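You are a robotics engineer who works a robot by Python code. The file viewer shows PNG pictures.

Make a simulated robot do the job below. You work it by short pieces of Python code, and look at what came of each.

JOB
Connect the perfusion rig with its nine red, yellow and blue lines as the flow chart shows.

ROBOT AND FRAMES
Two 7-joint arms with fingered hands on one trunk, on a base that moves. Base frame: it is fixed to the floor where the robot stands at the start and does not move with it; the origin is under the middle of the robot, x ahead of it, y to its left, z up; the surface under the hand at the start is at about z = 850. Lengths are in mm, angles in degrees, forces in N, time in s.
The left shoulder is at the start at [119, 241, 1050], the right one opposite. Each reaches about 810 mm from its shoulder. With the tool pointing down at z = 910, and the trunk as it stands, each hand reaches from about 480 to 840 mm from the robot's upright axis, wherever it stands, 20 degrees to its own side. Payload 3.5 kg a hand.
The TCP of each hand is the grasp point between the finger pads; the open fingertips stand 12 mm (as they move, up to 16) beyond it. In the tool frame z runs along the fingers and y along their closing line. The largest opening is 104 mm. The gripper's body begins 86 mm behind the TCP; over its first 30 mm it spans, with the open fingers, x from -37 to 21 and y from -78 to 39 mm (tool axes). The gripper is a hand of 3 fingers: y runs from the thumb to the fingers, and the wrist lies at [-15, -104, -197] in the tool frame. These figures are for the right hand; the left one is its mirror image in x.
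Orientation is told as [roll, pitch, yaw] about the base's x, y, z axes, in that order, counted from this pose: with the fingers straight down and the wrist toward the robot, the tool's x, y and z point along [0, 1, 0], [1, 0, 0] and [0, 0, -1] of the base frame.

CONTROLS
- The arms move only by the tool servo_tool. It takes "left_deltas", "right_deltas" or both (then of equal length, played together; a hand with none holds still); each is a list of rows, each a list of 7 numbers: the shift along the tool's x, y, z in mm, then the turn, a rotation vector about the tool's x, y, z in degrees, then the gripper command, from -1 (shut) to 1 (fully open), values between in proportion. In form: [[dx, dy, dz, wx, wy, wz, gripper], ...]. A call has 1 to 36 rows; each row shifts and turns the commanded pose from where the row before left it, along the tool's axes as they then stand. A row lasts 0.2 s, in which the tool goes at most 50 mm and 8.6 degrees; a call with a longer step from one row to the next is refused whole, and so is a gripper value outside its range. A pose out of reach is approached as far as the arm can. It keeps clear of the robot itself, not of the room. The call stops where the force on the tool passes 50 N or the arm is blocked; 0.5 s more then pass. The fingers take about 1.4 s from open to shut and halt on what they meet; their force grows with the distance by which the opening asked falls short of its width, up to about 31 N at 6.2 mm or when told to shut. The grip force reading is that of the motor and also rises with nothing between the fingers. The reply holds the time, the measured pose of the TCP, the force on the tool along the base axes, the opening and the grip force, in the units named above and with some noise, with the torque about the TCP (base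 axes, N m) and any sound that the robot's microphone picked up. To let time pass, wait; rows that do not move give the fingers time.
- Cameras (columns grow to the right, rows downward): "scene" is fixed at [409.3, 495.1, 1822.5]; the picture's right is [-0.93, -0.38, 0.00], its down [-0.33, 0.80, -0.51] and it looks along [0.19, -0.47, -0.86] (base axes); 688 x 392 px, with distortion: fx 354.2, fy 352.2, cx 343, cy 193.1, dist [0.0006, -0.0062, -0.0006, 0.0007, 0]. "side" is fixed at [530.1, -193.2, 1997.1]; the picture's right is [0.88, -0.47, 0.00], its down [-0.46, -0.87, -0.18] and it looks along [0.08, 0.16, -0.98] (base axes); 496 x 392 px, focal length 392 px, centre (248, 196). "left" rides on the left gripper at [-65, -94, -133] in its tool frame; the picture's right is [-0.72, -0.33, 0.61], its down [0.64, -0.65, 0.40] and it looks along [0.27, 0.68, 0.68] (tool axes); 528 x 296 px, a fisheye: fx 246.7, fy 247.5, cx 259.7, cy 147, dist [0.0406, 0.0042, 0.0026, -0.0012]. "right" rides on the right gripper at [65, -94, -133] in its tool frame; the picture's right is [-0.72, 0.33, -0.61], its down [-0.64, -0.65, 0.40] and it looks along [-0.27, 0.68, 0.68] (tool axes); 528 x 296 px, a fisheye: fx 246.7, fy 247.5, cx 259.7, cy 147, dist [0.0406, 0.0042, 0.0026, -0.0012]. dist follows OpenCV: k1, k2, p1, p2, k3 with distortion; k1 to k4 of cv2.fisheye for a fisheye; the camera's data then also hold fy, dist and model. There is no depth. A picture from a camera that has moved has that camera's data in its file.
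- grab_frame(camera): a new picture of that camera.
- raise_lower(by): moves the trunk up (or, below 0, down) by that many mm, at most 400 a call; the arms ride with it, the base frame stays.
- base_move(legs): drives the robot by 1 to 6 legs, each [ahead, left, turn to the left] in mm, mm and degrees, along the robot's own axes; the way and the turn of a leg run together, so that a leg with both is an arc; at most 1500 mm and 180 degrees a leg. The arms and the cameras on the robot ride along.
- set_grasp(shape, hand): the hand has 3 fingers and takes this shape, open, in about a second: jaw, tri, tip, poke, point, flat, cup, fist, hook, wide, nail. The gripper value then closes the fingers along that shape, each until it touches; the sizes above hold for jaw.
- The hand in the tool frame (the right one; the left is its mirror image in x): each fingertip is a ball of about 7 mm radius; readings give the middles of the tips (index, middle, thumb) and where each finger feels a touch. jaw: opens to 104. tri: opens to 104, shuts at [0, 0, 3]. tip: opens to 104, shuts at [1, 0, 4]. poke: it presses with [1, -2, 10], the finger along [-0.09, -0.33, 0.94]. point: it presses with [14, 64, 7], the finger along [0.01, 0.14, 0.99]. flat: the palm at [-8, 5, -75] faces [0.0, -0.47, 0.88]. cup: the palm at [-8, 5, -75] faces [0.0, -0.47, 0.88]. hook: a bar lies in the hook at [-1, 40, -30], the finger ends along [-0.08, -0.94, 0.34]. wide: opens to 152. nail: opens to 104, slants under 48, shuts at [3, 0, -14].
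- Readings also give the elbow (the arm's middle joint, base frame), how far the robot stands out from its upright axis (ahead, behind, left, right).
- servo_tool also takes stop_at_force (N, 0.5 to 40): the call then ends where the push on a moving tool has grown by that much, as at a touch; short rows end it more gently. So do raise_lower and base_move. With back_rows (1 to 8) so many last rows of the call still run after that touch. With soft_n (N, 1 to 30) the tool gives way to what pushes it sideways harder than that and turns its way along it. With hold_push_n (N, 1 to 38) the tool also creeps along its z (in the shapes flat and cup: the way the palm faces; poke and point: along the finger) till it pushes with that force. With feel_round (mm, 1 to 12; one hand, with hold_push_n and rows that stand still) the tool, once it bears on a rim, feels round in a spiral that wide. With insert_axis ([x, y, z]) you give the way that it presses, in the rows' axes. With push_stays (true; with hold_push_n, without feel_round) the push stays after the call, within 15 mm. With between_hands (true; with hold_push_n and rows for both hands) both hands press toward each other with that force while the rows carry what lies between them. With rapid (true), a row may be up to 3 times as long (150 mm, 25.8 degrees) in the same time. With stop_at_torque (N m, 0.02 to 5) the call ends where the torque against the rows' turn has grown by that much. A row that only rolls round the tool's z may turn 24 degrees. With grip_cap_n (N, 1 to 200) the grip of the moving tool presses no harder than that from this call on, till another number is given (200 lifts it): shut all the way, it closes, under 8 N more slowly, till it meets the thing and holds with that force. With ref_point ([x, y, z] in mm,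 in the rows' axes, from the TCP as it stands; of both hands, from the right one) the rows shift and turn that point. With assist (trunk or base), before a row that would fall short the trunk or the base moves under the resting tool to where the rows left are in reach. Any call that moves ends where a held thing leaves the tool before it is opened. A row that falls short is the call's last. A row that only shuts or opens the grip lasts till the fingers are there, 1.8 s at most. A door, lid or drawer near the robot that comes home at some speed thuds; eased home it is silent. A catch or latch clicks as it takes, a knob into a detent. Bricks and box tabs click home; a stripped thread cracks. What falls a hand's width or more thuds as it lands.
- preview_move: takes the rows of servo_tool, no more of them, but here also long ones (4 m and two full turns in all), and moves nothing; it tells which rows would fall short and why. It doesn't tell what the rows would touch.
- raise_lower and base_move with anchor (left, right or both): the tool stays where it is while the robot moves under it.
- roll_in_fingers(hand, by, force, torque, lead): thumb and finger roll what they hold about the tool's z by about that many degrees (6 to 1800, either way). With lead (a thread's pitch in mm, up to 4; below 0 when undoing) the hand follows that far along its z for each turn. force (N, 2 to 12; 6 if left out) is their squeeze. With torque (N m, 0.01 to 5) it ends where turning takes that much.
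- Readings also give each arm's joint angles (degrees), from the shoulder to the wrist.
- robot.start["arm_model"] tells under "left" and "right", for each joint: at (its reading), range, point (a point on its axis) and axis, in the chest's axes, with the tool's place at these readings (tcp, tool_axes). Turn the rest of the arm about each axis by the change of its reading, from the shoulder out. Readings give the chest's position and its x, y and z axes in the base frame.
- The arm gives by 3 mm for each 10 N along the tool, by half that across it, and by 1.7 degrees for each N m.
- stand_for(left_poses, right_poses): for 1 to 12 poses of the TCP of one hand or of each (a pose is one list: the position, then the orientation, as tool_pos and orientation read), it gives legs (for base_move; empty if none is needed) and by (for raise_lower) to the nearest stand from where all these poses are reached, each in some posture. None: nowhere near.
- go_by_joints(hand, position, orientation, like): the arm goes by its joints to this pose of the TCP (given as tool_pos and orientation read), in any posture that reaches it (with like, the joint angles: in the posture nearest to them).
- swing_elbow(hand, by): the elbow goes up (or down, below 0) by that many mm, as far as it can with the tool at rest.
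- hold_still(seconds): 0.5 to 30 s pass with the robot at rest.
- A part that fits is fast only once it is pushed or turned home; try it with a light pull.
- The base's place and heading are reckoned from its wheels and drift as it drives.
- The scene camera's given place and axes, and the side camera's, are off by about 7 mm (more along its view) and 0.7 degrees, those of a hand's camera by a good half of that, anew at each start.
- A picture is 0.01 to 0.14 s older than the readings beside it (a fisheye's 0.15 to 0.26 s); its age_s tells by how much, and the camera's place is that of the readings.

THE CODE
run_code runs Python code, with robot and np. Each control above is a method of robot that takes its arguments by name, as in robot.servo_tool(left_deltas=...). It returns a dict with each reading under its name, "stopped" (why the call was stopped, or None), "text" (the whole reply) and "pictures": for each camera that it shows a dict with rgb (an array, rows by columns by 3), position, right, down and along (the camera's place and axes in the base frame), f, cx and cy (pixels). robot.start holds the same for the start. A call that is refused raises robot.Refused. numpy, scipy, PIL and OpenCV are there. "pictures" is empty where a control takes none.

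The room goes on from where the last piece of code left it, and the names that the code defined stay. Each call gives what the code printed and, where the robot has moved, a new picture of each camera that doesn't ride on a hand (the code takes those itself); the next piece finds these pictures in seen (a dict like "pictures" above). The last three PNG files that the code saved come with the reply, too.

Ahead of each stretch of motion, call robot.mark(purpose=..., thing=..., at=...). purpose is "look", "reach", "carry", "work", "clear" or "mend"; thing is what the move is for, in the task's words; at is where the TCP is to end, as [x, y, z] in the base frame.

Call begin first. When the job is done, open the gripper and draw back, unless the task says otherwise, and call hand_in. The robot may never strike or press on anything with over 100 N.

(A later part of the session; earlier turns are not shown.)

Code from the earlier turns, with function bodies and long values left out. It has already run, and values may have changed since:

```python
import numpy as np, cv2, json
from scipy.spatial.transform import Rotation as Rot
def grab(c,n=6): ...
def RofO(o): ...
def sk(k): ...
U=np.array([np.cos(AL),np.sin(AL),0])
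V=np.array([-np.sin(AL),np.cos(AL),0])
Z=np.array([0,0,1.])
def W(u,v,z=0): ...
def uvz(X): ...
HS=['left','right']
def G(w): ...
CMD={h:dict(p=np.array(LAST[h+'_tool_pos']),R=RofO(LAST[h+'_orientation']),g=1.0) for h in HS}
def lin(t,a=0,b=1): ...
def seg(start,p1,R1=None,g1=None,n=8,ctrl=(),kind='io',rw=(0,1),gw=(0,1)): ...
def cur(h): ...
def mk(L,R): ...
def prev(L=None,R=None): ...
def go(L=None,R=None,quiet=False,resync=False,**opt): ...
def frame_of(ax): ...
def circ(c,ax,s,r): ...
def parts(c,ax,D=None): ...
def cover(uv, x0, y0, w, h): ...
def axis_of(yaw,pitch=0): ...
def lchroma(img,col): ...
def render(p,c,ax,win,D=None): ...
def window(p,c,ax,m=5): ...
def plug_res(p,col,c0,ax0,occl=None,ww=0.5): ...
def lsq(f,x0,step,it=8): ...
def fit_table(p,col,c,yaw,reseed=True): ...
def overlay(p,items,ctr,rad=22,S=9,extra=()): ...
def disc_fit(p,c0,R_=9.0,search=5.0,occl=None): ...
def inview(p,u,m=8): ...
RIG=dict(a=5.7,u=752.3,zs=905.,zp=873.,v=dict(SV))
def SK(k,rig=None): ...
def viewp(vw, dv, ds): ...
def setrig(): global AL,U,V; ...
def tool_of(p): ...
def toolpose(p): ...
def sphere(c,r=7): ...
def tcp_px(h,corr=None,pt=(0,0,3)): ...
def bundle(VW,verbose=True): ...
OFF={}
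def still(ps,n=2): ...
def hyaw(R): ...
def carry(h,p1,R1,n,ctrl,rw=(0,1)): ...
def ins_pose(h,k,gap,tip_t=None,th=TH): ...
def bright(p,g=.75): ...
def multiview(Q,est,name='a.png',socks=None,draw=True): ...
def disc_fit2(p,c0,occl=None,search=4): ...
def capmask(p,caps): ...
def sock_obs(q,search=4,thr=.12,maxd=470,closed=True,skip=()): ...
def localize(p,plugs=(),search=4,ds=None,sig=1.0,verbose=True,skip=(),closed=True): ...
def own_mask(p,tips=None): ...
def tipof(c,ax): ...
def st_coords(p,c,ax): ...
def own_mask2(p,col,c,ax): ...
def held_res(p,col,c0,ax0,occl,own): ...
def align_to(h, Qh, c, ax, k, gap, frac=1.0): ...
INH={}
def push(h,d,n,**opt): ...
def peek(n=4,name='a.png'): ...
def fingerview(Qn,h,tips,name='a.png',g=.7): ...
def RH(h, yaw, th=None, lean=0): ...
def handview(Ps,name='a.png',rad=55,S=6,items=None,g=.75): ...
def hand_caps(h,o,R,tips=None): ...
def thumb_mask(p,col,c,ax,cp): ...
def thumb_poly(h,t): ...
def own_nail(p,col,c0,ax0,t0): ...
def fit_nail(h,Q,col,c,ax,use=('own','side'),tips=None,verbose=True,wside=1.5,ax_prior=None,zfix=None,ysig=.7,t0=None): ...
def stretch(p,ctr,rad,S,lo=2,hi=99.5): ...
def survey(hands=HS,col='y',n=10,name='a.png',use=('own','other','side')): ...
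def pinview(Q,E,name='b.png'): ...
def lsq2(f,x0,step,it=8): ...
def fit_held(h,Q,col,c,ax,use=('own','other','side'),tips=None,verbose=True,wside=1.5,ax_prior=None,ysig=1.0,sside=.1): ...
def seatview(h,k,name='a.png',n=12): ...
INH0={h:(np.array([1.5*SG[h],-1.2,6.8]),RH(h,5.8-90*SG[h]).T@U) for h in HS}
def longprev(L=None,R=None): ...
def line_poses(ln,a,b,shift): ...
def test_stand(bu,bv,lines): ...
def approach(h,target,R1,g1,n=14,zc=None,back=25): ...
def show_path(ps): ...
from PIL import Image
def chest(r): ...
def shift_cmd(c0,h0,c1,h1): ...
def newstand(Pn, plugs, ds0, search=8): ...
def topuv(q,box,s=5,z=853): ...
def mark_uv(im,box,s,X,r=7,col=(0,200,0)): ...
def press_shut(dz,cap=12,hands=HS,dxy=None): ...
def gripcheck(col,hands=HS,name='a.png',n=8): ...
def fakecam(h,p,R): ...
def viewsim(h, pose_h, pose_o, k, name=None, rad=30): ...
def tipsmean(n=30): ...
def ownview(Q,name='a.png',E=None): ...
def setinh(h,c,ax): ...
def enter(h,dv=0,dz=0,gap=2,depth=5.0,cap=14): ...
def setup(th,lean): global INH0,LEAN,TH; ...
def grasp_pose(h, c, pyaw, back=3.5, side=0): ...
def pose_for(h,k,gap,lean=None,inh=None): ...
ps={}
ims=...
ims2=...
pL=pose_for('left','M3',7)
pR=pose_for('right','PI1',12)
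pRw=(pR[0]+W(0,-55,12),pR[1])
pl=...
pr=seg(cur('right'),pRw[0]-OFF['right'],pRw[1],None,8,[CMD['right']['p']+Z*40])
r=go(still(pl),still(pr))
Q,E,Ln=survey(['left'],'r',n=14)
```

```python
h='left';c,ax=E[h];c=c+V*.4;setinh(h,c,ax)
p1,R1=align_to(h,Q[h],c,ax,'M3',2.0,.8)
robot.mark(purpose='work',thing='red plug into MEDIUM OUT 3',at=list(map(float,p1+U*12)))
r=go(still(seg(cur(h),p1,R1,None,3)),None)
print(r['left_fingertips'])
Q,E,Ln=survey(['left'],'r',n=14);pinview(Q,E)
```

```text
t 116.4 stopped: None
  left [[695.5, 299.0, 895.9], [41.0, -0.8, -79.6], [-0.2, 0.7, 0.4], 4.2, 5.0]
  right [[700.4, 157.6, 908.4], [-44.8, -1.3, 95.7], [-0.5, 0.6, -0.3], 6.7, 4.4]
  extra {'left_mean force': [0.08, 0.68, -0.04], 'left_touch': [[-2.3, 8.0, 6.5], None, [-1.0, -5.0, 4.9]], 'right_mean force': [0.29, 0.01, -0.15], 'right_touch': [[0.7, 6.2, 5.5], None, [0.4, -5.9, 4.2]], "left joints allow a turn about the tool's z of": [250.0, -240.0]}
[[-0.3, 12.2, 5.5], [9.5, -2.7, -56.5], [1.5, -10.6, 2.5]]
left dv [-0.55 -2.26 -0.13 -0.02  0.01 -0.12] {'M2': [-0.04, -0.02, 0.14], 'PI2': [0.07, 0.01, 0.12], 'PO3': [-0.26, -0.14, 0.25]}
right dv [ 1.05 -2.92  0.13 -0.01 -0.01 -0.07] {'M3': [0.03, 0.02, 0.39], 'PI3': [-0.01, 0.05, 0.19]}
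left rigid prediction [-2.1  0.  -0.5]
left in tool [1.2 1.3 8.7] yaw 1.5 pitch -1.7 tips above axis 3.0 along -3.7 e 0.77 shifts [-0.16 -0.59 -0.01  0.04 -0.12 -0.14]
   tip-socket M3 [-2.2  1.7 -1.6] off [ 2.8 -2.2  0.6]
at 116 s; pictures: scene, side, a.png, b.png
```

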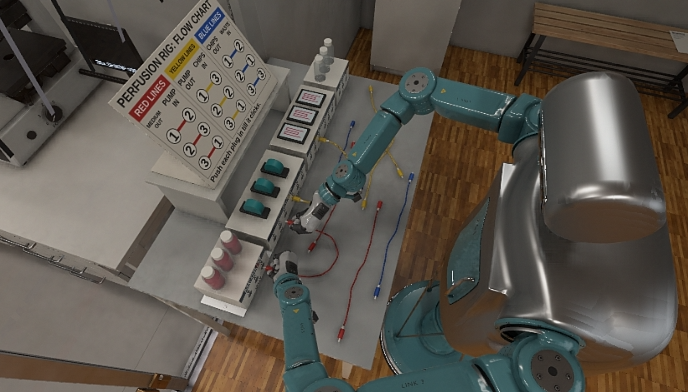

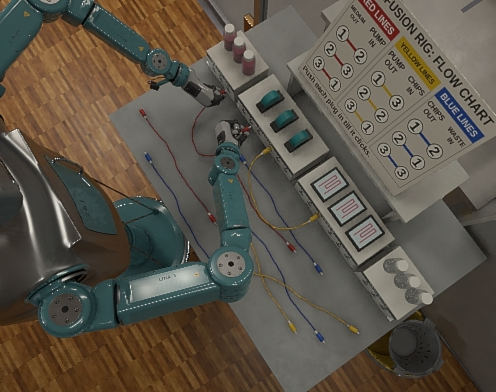

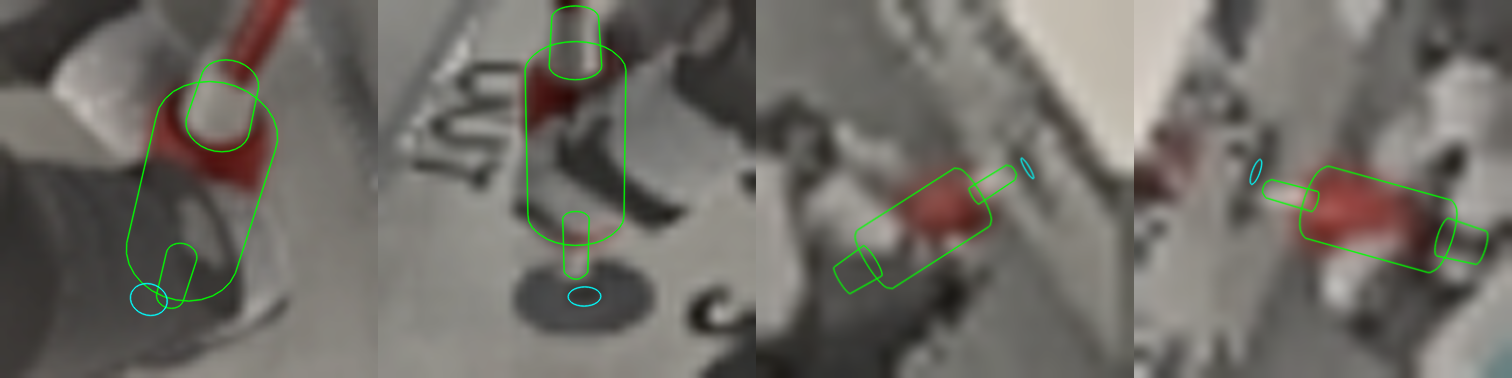

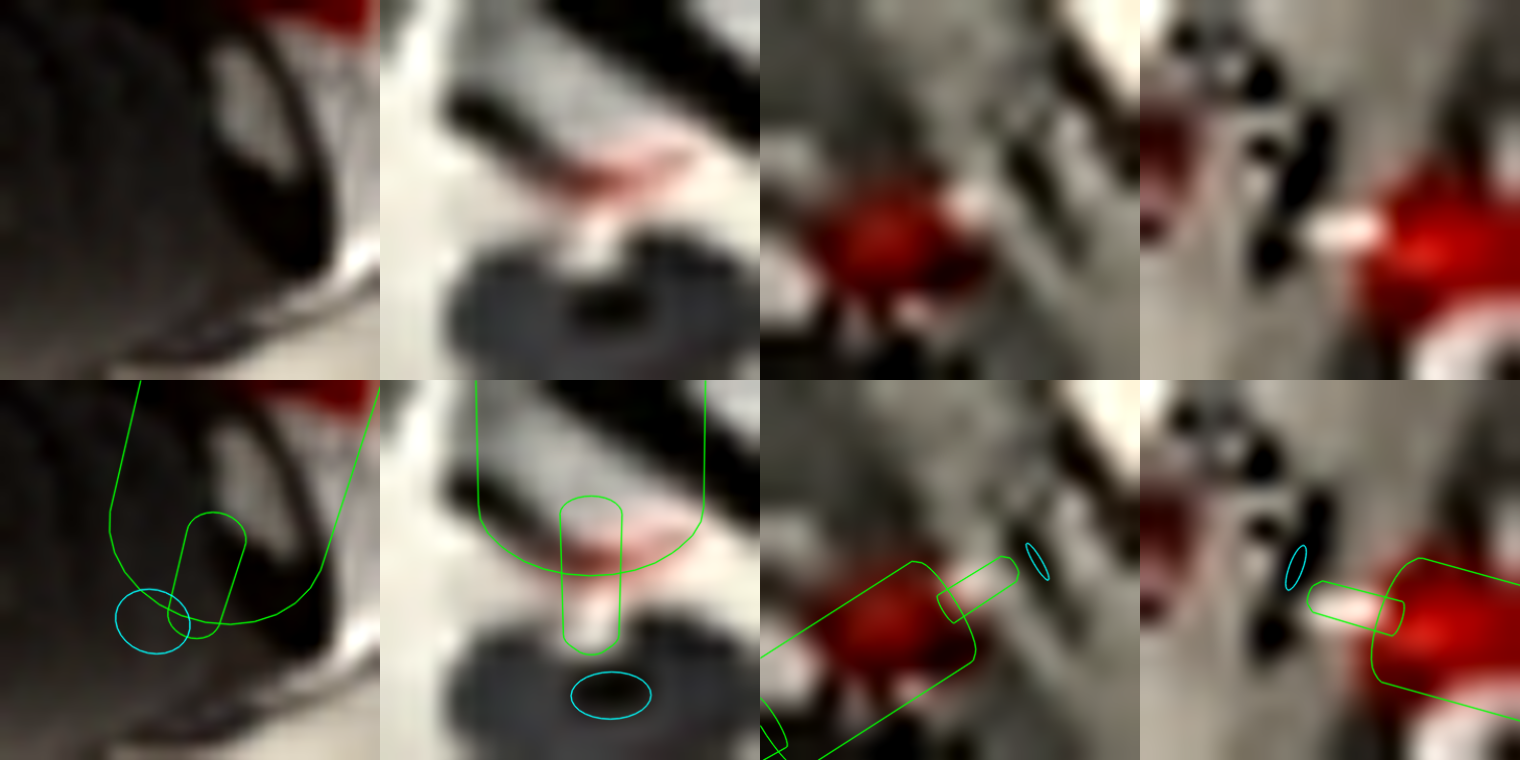

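```python
setinh('left',*E['left'])
r=enter('left',-1.7,1.2,2.2,depth=5.0,cap=9)
print(r.get('left_touch'))
Q,E,Ln=survey(['left'],'r',n=12);pinview(Q,E);ownview(Q,'c.png',E)
```

```text
t 118.9 None
left moved [ 5.6 -2.5  1.5] F [-2.6 -0.1  0.4] g 9.9 [[-0.6, 11.5, 4.0], [7.9, -3.2, -57.8], [0.0, -9.1, 3.7]] None
[[-2.1, 6.5, 4.5], None, [-0.9, -4.5, 5.2]]
left dv [-1.16 -1.76 -0.73 -0.09  0.02 -0.1 ] {'M2': [-0.0, -0.03, 0.15], 'PI1': [-0.06, 0.04, 0.25], 'PI2': [0.07, 0.0, 0.12], 'PO3': [-0.6, -0.17, 0.3]}
right dv [ 0.81 -2.91  0.18  0.03 -0.01 -0.07] {'M3': [0.11, 0.02, 0.25], 'PI3': [-0.05, 0.04, 0.18]}
left rigid prediction [ 4.3 -0.6 -0.7]
left in tool [-0.6  1.1  8.8] yaw 6.3 pitch 5.3 tips above axis 4.2 along -2.6 e 0.88 shifts [ 0.81  0.64  0.05  0.14 -0.35  0.19]
   tip-socket M3 [2.8 1.1 0.7] off [ 2.2 -2.9  0.4]
at 119 s; pictures: scene, side, a.png, b.png, c.png
```

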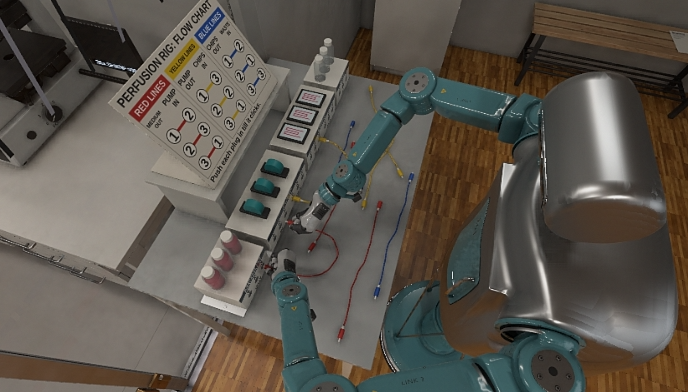

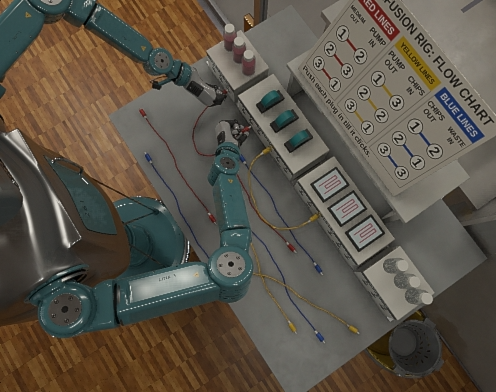

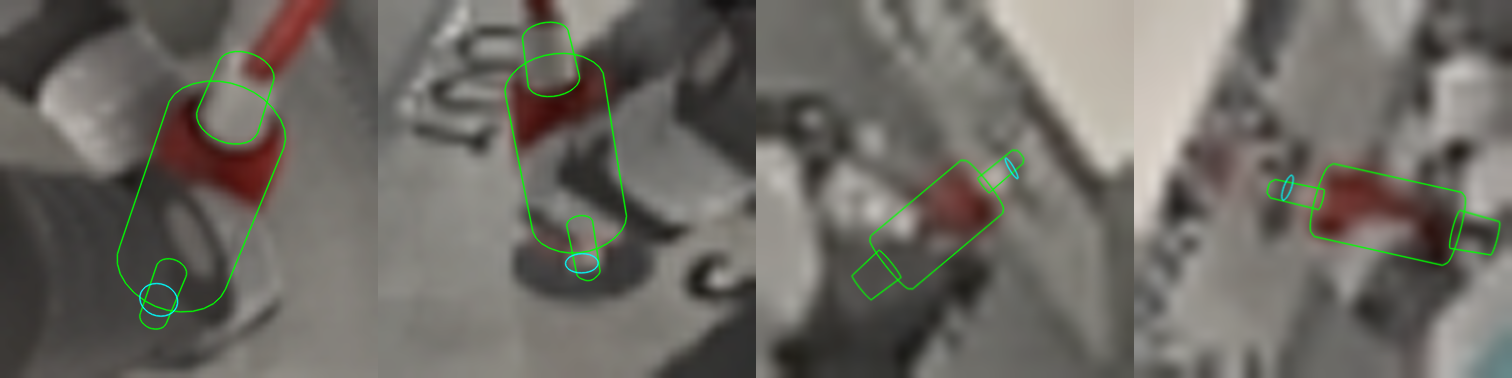

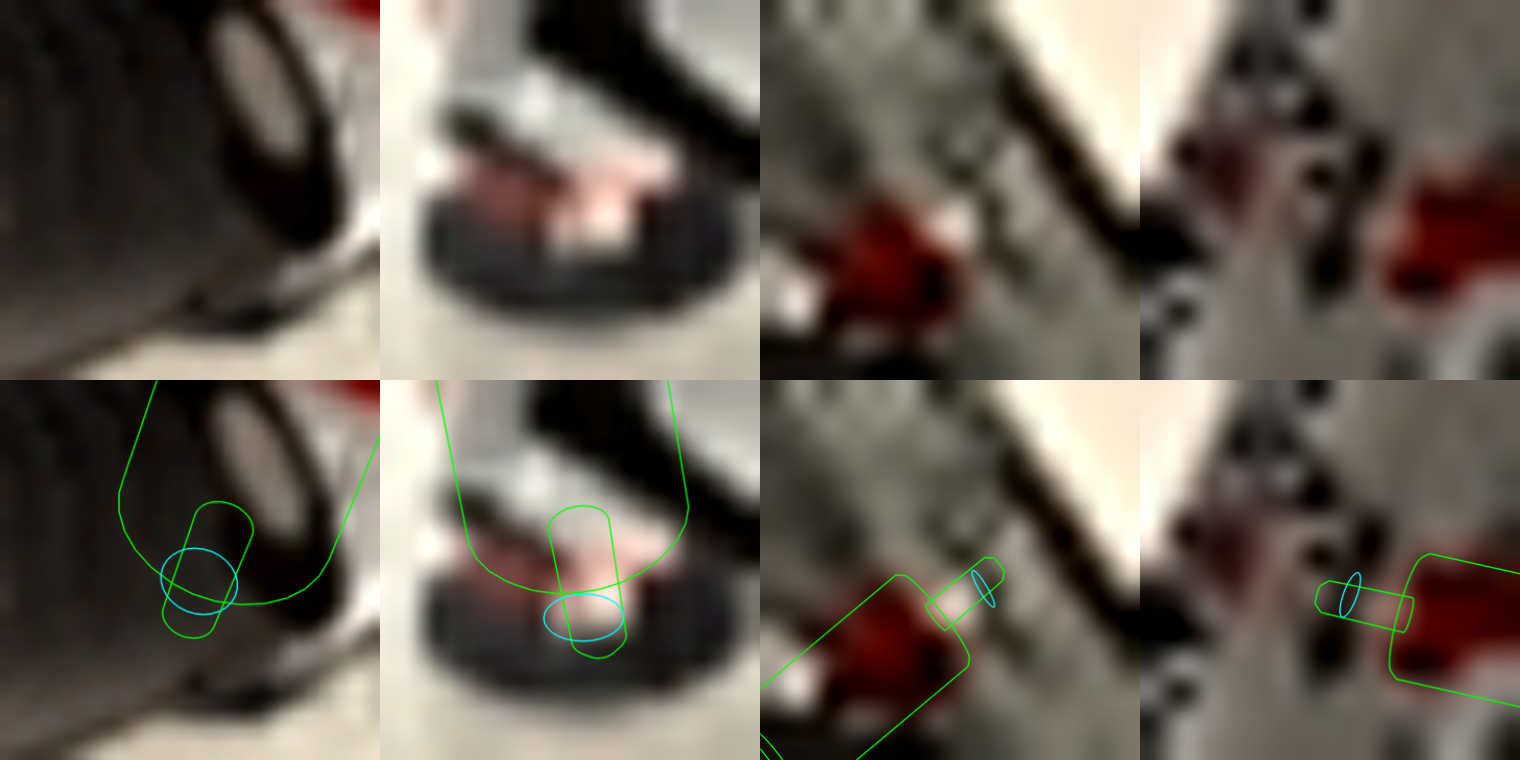

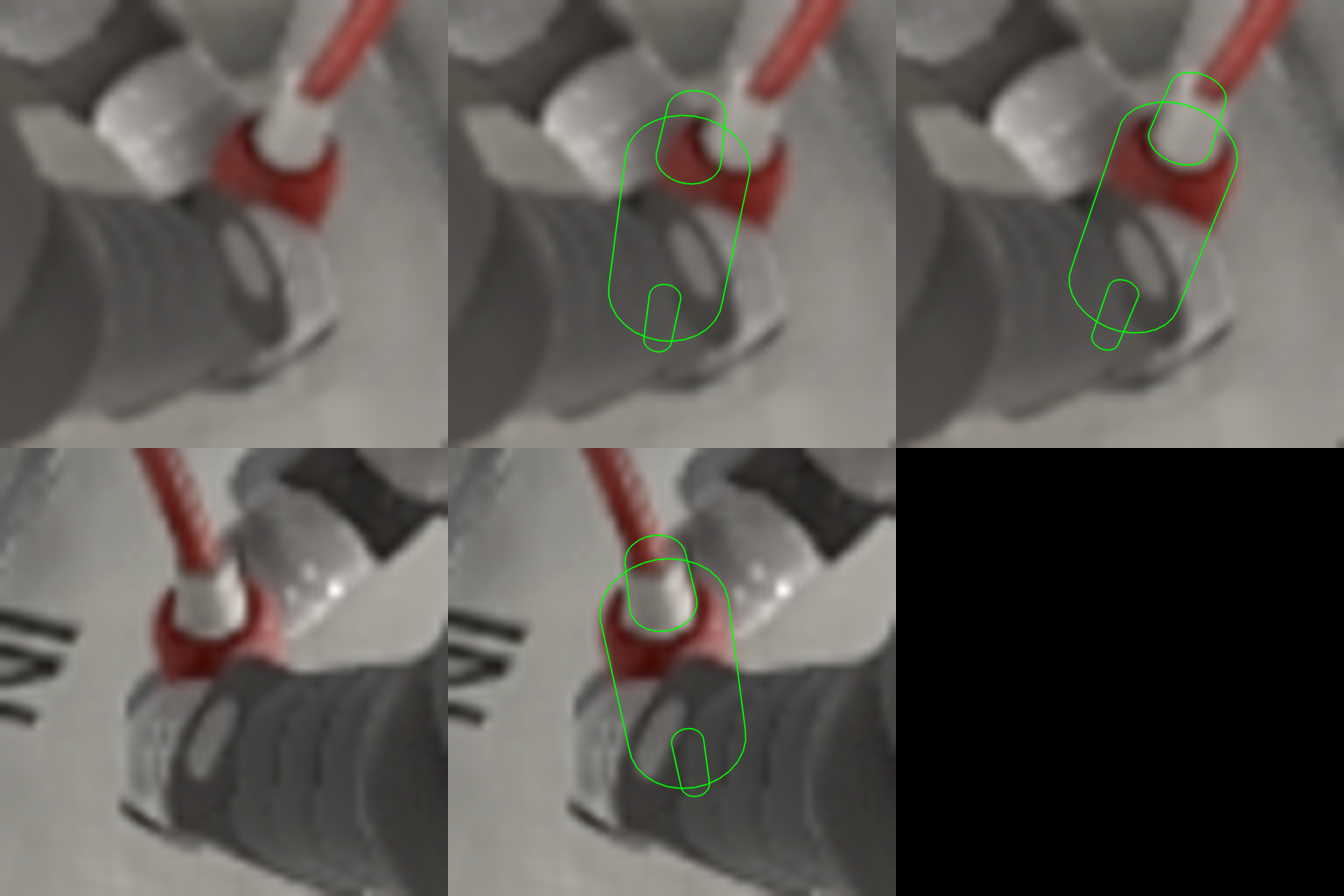

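```python
h='left';setup(45,-4.5)
for k in HS:
    ct,at=INH0[k];up_=RH(k,0,lean=LEAN).T@Z;INH0[k]=(ct+up_*.3,at)
OFF['left']=np.array([2.8,-2.2,0.4])
p0=CMD[h]['p'].copy();pt=p0+W(-13,0,0);pt[2]=862.0-OFF[h][2];R1=RH(h,RIG['a']-90,lean=LEAN)
robot.mark(purpose='mend',thing='red plug: seat it deeper in the pinch',at=list(map(float,pt)))
pl=seg(cur(h),pt,R1,None,8,[p0+W(-14,0,0),p0+W(-13,0,-3),pt+Z*6],'io',(.3,1))
r=go(still(pl,1),None);print(r['left_fingertips'],r.get('left_touch'))
if not r['stopped']:
    r=go(still(seg(cur(h),pt-Z*4.8,None,None,3,kind='lin'),3),None,grip_cap_n=2.5);print(r['left_fingertips'],r.get('left_touch'))
Q={k:localize(grab(k,10))['q'] for k in HS};ownview(Q)
print(uvz(toolpose(Q[h])[0]).round(1))
```

```text
t 120.8 stopped: None
  left [[689.6, 295.1, 863.2], [44.8, -4.3, -84.1], [0.5, -0.2, 0.1], 6.5, 4.1]
  right [[700.3, 157.5, 908.6], [-44.8, -1.3, 95.7], [-0.9, 0.1, -0.9], 6.7, 4.0]
  extra {'left_touch': [[-2.1, 5.9, 5.0], None, [-1.4, -4.8, 4.2]], 'right_touch': [[0.4, 5.8, 5.1], None, [0.5, -5.8, 3.9]], "left joints allow a turn about the tool's z of": [230.0, -120.0]}
[[-0.6, 11.5, 4.0], [8.3, -3.5, -55.7], [1.3, -9.8, 2.5]] [[-2.1, 5.9, 5.0], None, [-1.4, -4.8, 4.2]]
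t 122.1 stopped: None
  left [[689.8, 295.8, 861.7], [45.3, -4.4, -84.2], [-1.5, 1.0, 7.9], 5.9, 2.4]
  right [[700.8, 155.7, 908.4], [-44.8, -1.3, 95.7], [-0.1, -0.4, -0.9], 6.7, 4.1]
  extra {'left_mean force': [-1.21, 0.75, 8.38], 'left_touch': [[-0.9, 7.6, 6.9], None, [-0.1, -5.7, 5.1]], 'right_mean force': [-0.04, -0.47, 0.01], 'right_touch': [[1.4, 6.1, 5.6], None, [-0.5, -6.0, 3.8]], "left joints allow a turn about the tool's z of": [230.0, -110.0]}
[[-1.1, 11.7, 4.3], [7.6, -3.4, -54.1], [1.3, -9.5, 2.9]] [[-0.9, 7.6, 6.9], None, [-0.1, -5.7, 5.1]]
left dv [-0.23 -1.05  0.17 -0.   -0.   -0.03] {'M2': [-0.0, -0.01, 0.12]}
right dv [ 0.24 -2.11 -0.33 -0.02  0.01 -0.03] {'M3': [0.01, -0.02, 0.16], 'PI3': [-0.02, 0.04, 0.18]}
[721.7 222.7 860.9]
at 122 s; pictures: scene, side, a.png
```

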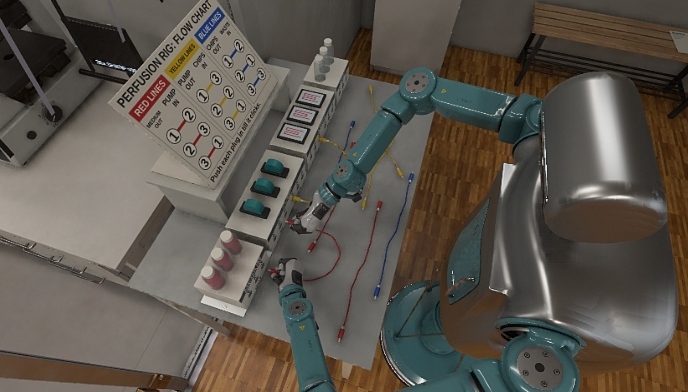

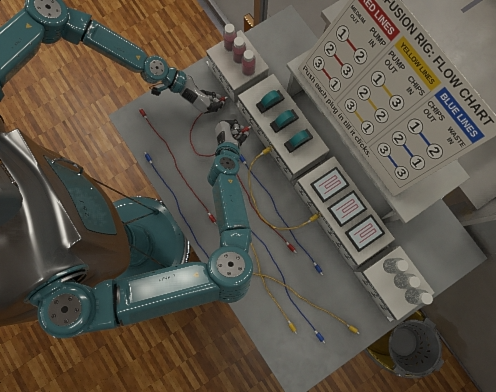

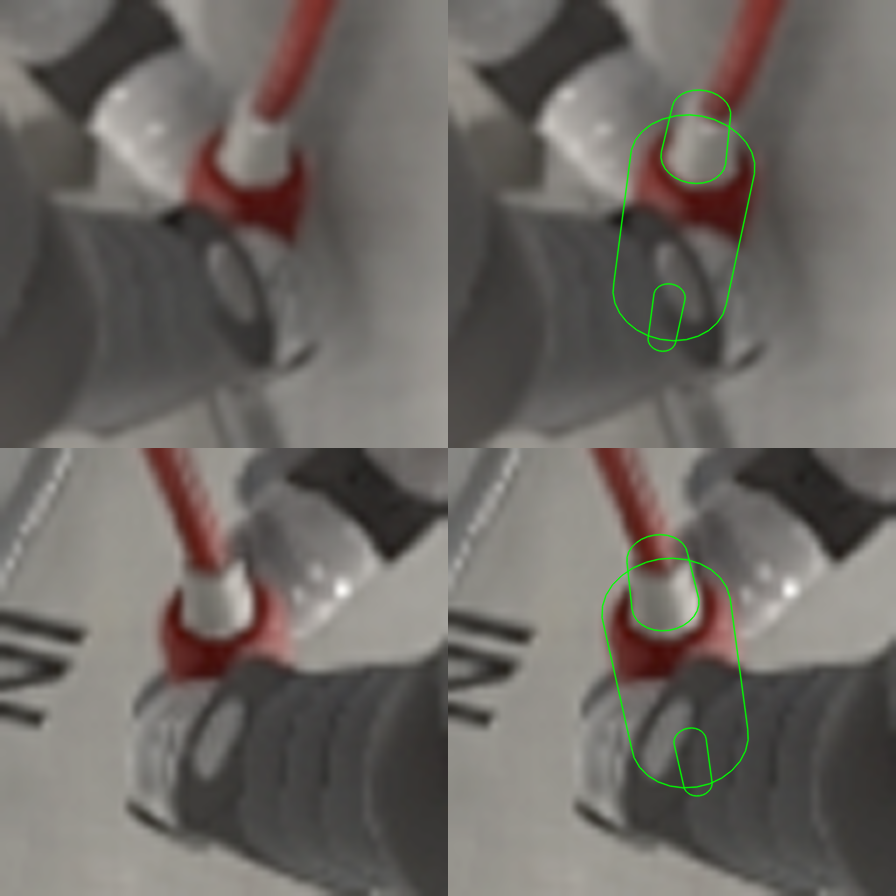

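```python
p,R,g=cur('left');p1=p+Z*.4
r=go([(p1,R,G(13.5))]*3,None,grip_cap_n=10);print(r['left_fingertips'],r.get('left_touch'))
Q={k:localize(grab(k,10),verbose=False)['q'] for k in HS};ownview(Q)
print(uvz(toolpose(Q['left'])[0]).round(1))
```

```text
t 124.6 stopped: None
  left [[688.4, 295.9, 860.6], [45.1, -4.5, -84.3], [1.2, -1.0, 4.0], 15.8, 0.1]
  right [[701.3, 155.6, 908.4], [-44.8, -1.3, 95.7], [-0.5, -0.6, 0.1], 6.7, 3.8]
  extra {'left_mean force': [1.37, -1.11, 4.03], 'left_touch': [None, None, [-0.7, -15.1, 11.5]], 'right_mean force': [0.18, -0.09, -0.02], 'right_touch': [[0.9, 6.7, 5.2], None, [-0.4, -6.0, 4.3]], "left joints allow a turn about the tool's z of": [230.0, -100.0]}
[[-0.5, 15.0, 3.2], [8.0, -3.1, -52.9], [1.7, -13.2, 2.2]] [None, None, [-0.7, -15.1, 11.5]]
[722.  222.2 859.5]
at 125 s; pictures: scene, side, a.png
```

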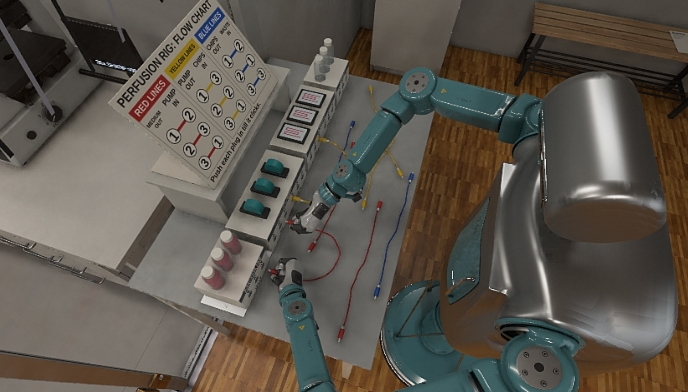

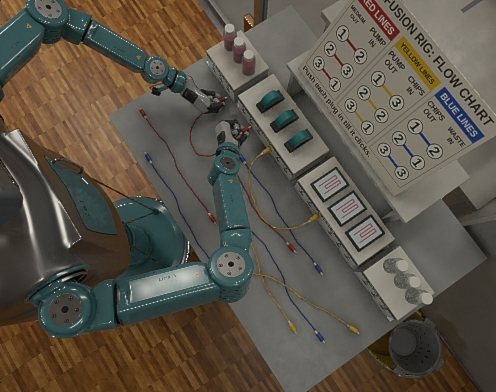

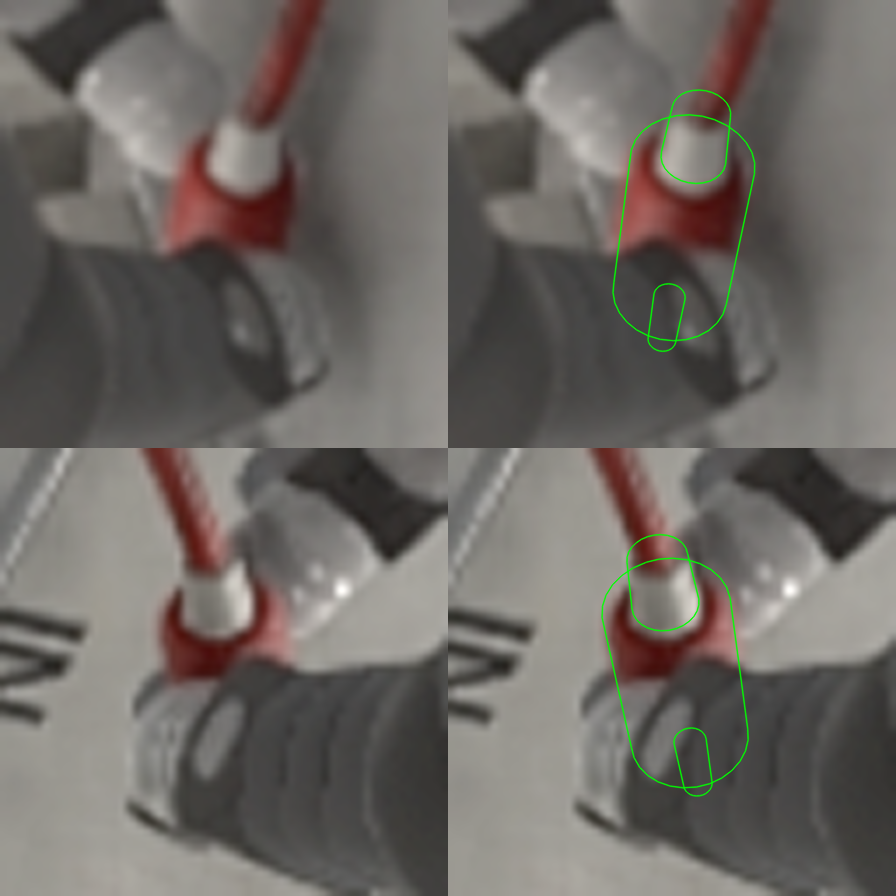

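```python
p,R,g=cur('left');p1=p-Z*.9
r=go([(p1,R,g)]+[(p1,R,-1.0)]*4,None,grip_cap_n=12);print(r['left_fingertips'],r.get('left_touch'))
def offs(h,r):
    tp=np.array(r[h+'_fingertips']);t=r.get(h+'_touch');dn=RofO(r[h+'_orientation']).T@-Z
    if not t or t[0] is None or t[2] is None: return print(h,'touch',t)
    a,b=np.array(t[0])-tp[0],np.array(t[2])-tp[2]
    print(h,'index',a.round(1),(a@dn).round(1),'thumb',b.round(1),(b@dn).round(1),'sep',np.linalg.norm(tp[0]-tp[2]).round(1),'w',r[h+'_grip_width'],'N',r[h+'_grasp_force'])
offs('left',r);offs('right',r)
Q={k:localize(grab(k,10),verbose=False)['q'] for k in HS};ownview(Q)
print(uvz(toolpose(Q['left'])[0]).round(1))
```

```text
t 126.3 stopped: None
  left [[689.1, 295.2, 861.6], [45.2, -4.6, -84.2], [0.5, 0.9, 5.1], 7.7, 11.8]
  right [[701.1, 155.6, 908.4], [-44.8, -1.3, 95.7], [-0.1, 0.3, 0.6], 6.7, 4.7]
  extra {'left_mean force': [-0.52, 0.09, 5.72], 'left_touch': [[-1.7, 8.1, 5.5], None, [1.3, -5.9, 2.9]], 'right_mean force': [0.12, -0.13, -0.03], 'right_touch': [[1.9, 5.4, 5.1], None, [-0.5, -5.8, 4.0]], "left joints allow a turn about the tool's z of": [230.0, -100.0]}
[[-0.8, 10.7, 3.9], [8.4, -3.5, -53.7], [2.2, -11.6, 2.5]] [[-1.7, 8.1, 5.5], None, [1.3, -5.9, 2.9]]
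left index [-0.9 -2.6  1.6] 2.0 thumb [-0.9  5.7  0.4] 0.5 sep 22.5 w 7.7 N 11.8
right index [ 1.2 -6.3  1. ] 1.7 thumb [0.3 7.  1.8] 1.3 sep 24.6 w 6.7 N 4.7
[721.8 222.8 860.1]
at 126 s; pictures: scene, side, a.png
```

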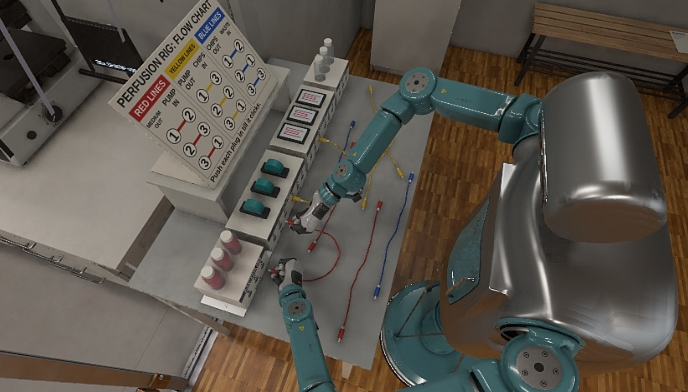

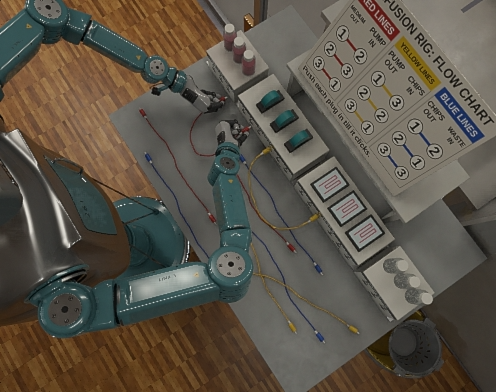

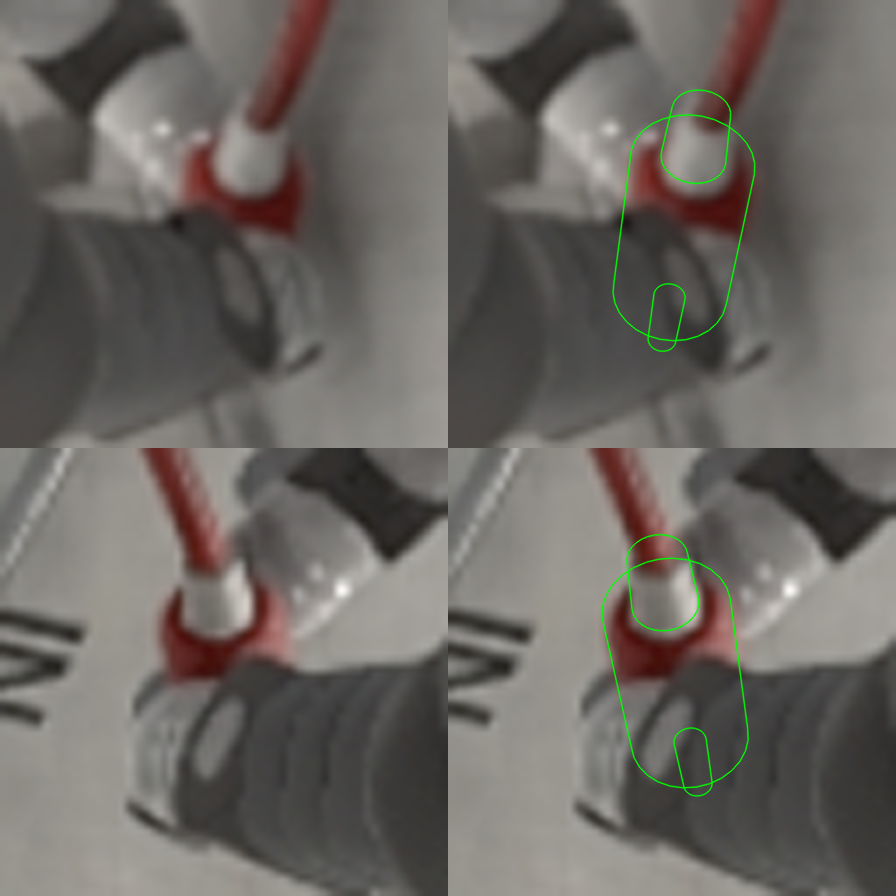

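```python
h='left';INH[h]=INH0[h];OFF[h]=np.array([2.8,-2.2,0.4])
pL=pose_for(h,'M3',6)
robot.mark(purpose='carry',thing='red line to MEDIUM OUT 3',at=list(map(float,pL[0])))
pl=seg(cur(h),pL[0]-OFF[h],pL[1],None,7,[CMD[h]['p']+Z*3,CMD[h]['p']+Z*32])
r=go(still(pl),None);offs(h,r)
Q,E,Ln=survey(['left'],'r',n=14);pinview(Q,E);ownview(Q,'c.png',E)
```

```text
t 128.2 stopped: None
  left [[691.3, 296.3, 895.2], [44.9, -4.7, -84.2], [-1.4, -0.1, 0.3], 6.5, 5.4]
  right [[701.3, 157.1, 906.8], [-44.8, -1.3, 95.7], [0.0, -0.5, -0.3], 6.7, 4.7]
  extra {'left_mean force': [0.08, 0.16, -0.03], 'left_touch': [[-0.3, 7.4, 4.6], None, [-0.5, -5.1, 3.9]], 'right_mean force': [-0.12, -0.52, -0.31], 'right_touch': [[1.4, 6.1, 5.4], None, [0.0, -6.5, 4.4]], "left joints allow a turn about the tool's z of": [240.0, -150.0]}
left index [ 0.5 -3.3  0.7] 0.4 thumb [-0.9  5.8  1.6] 1.3 sep 21.7 w 6.5 N 5.4
left dv [-0.6  -0.34 -0.58 -0.    0.02 -0.03] {'M2': [0.02, -0.01, 0.13], 'PI2': [-0.14, 0.02, 0.26], 'PO3': [0.14, -0.1, 0.33]}
right dv [ 0.6  -1.46 -0.11 -0.01 -0.   -0.04] {'PI3': [-0.01, 0.03, 0.18]}
left rigid prediction [-5.6 -1.1  0.1]
left in tool [1.4 0.2 7.6] yaw 2.0 pitch 1.6 tips above axis 2.1 along -4.3 e 0.92 shifts [ 0.11 -0.1  -0.01  0.09 -0.22  0.04]
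   tip-socket M3 [-4.9 -0.2  0.1] off [ 3.3 -3.1  0.5]
at 128 s; pictures: scene, side, a.png, b.png, c.png
```

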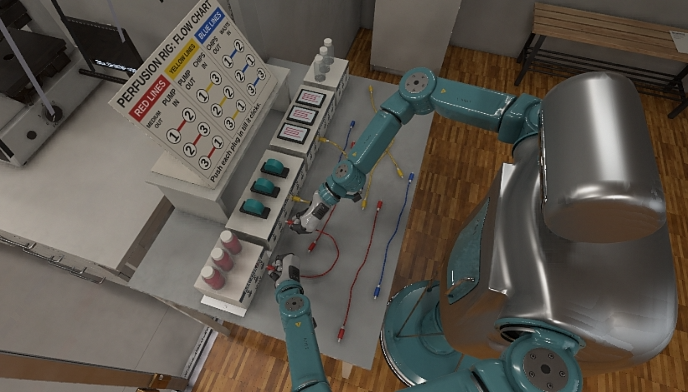

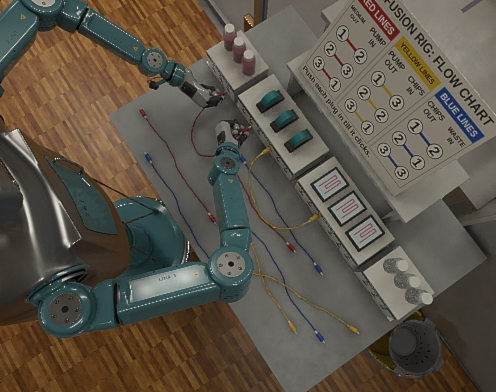

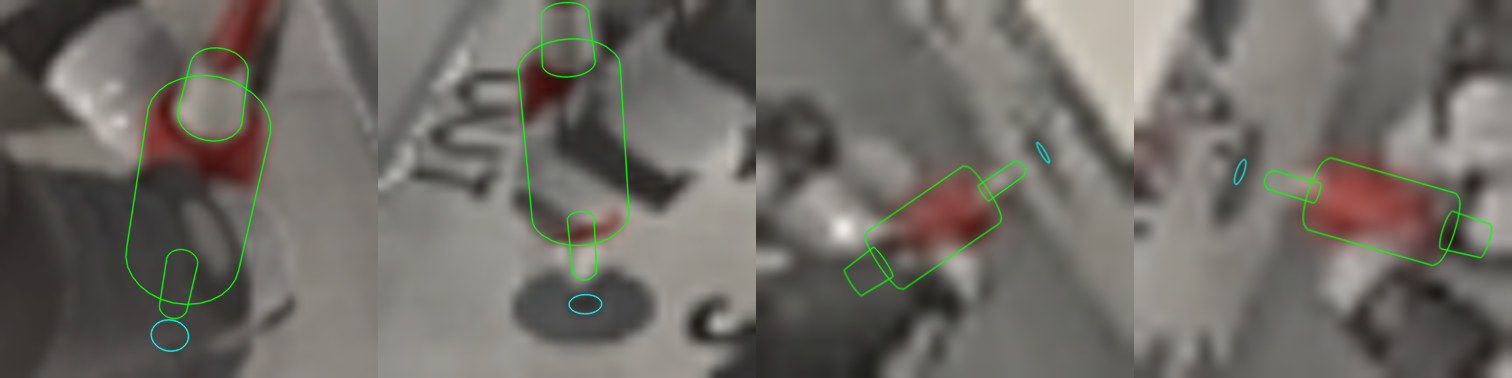

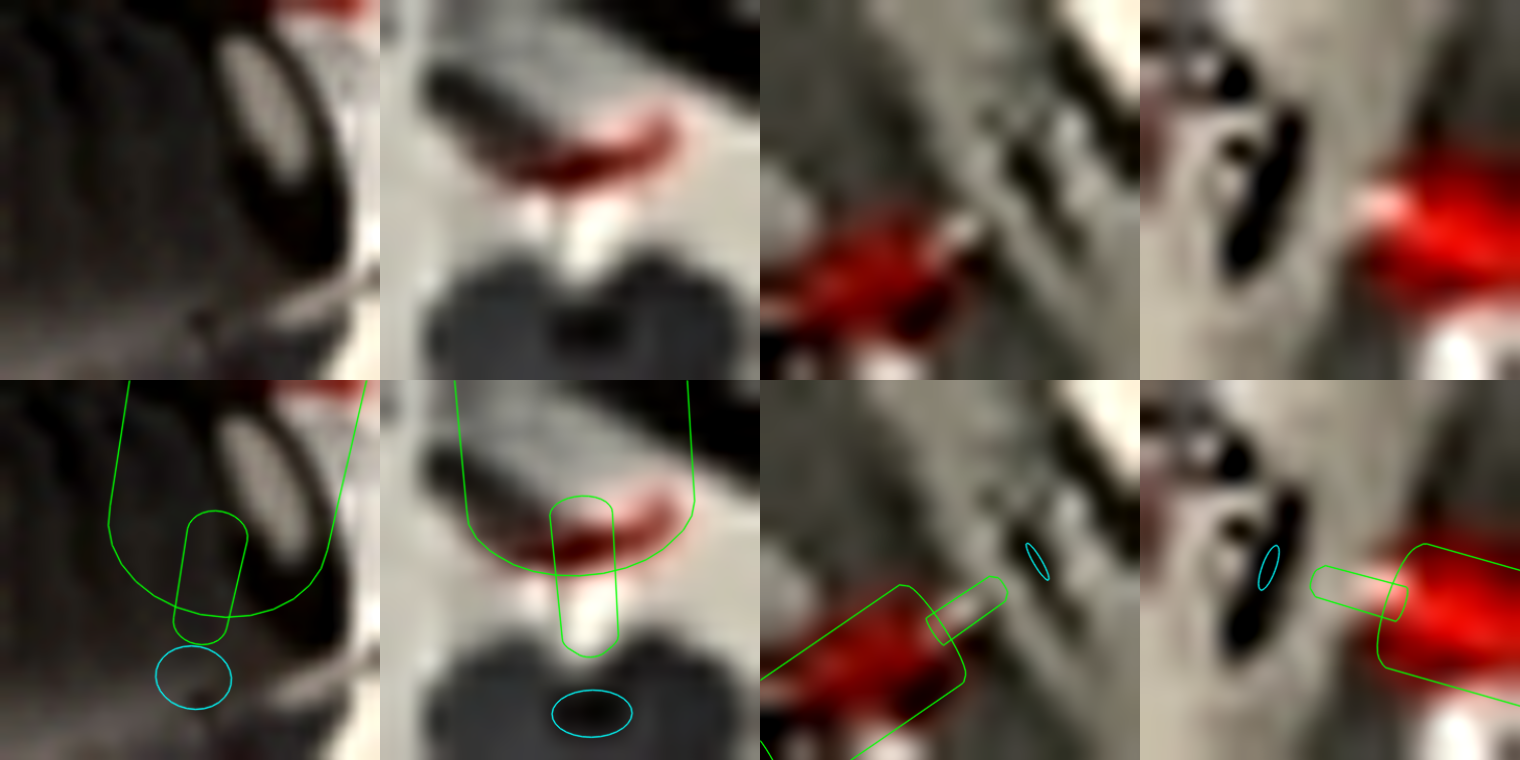

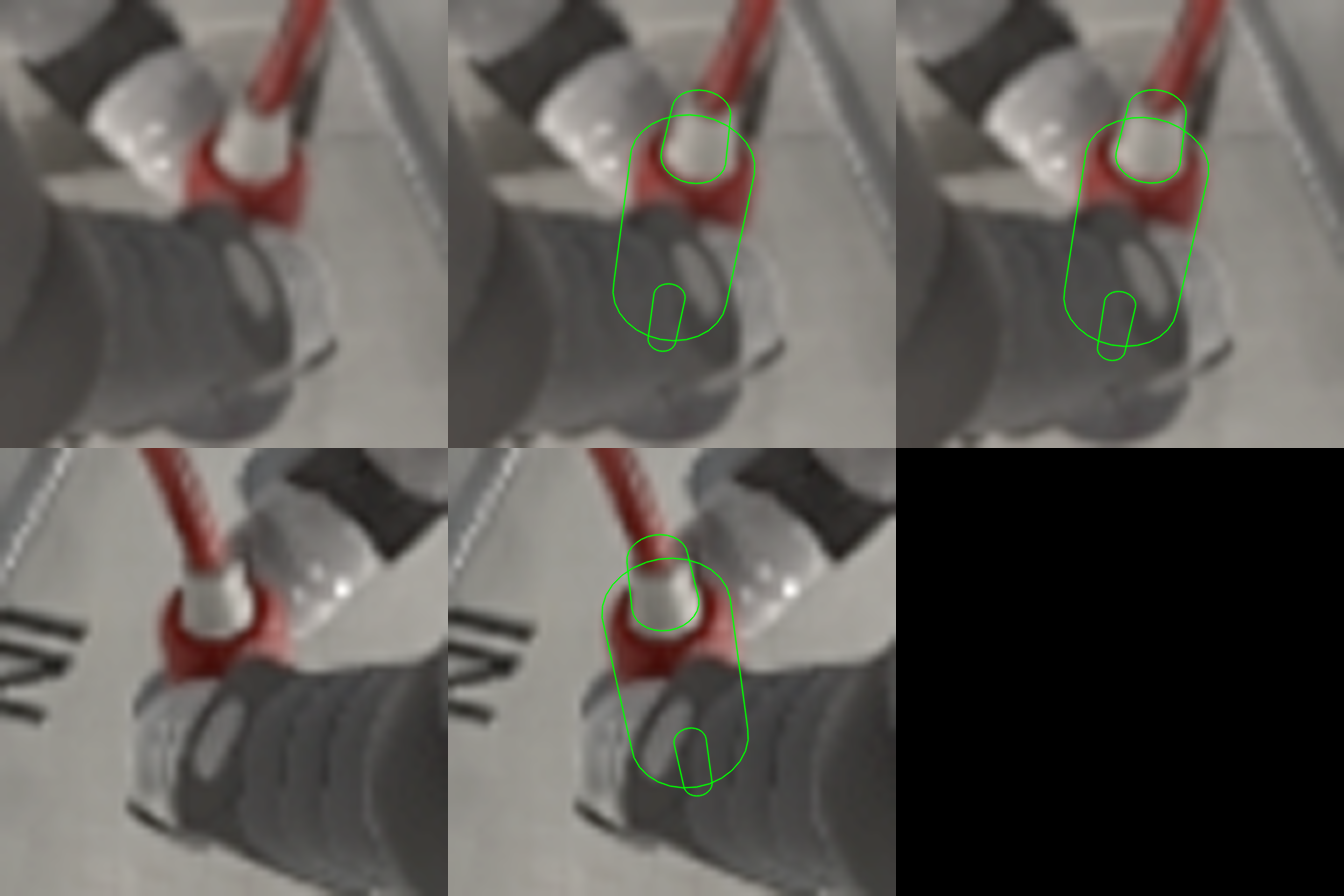

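```python
setinh('left',*E['left'])
robot.mark(purpose='work',thing='red plug into MEDIUM OUT 3',at=list(map(float,CMD['left']['p']+U*14)))
r=enter('left',0.0,0.1,4.9,depth=4.7,cap=18);offs('left',r)
Q,E,Ln=survey(['left'],'r',n=12);pinview(Q,E);ownview(Q,'c.png',E)
```

```text
t 131.1 stopped in row 12 (left hand): the force on the tool changed by as much as was asked; the commanded pose now lies on the row's line, as far along as the tool got
left moved [10.3  4.7  1.9] F [-3.5  1.1  0.2] g 16.8 [[-10.0, 8.0, 3.8], [9.9, -2.7, -59.7], [4.4, -9.5, 1.9]] None
left index [ 2.8 -3.9 -2. ] -3.1 thumb [-1.8  3.9  1.1] 1.7 sep 22.7 w 6.9 N 16.8
left dv [-0.61  0.53  0.62  0.11 -0.   -0.03] {'M2': [-0.02, 0.03, 0.12], 'PI2': [0.01, -0.05, 0.12], 'PO3': [0.52, 0.15, 0.44]}
right dv [-0.05 -1.1   0.27 -0.01 -0.01 -0.  ] {'M3': [0.01, -0.19, 0.37], 'PI3': [-0.0, 0.05, 0.18]}
left rigid prediction [ 2.6  2.2 -0.2]
left in tool [3.6 1.6 8.1] yaw 12.6 pitch -0.1 tips above axis -1.0 along -7.5 e 1.59 shifts [ 0.02  2.01  0.01  0.07 -0.23  0.42]
   tip-socket M3 [4.  4.8 0.5] off [ 3.  -3.2 -1.8]
at 131 s; pictures: scene, side, a.png, b.png, c.png
```

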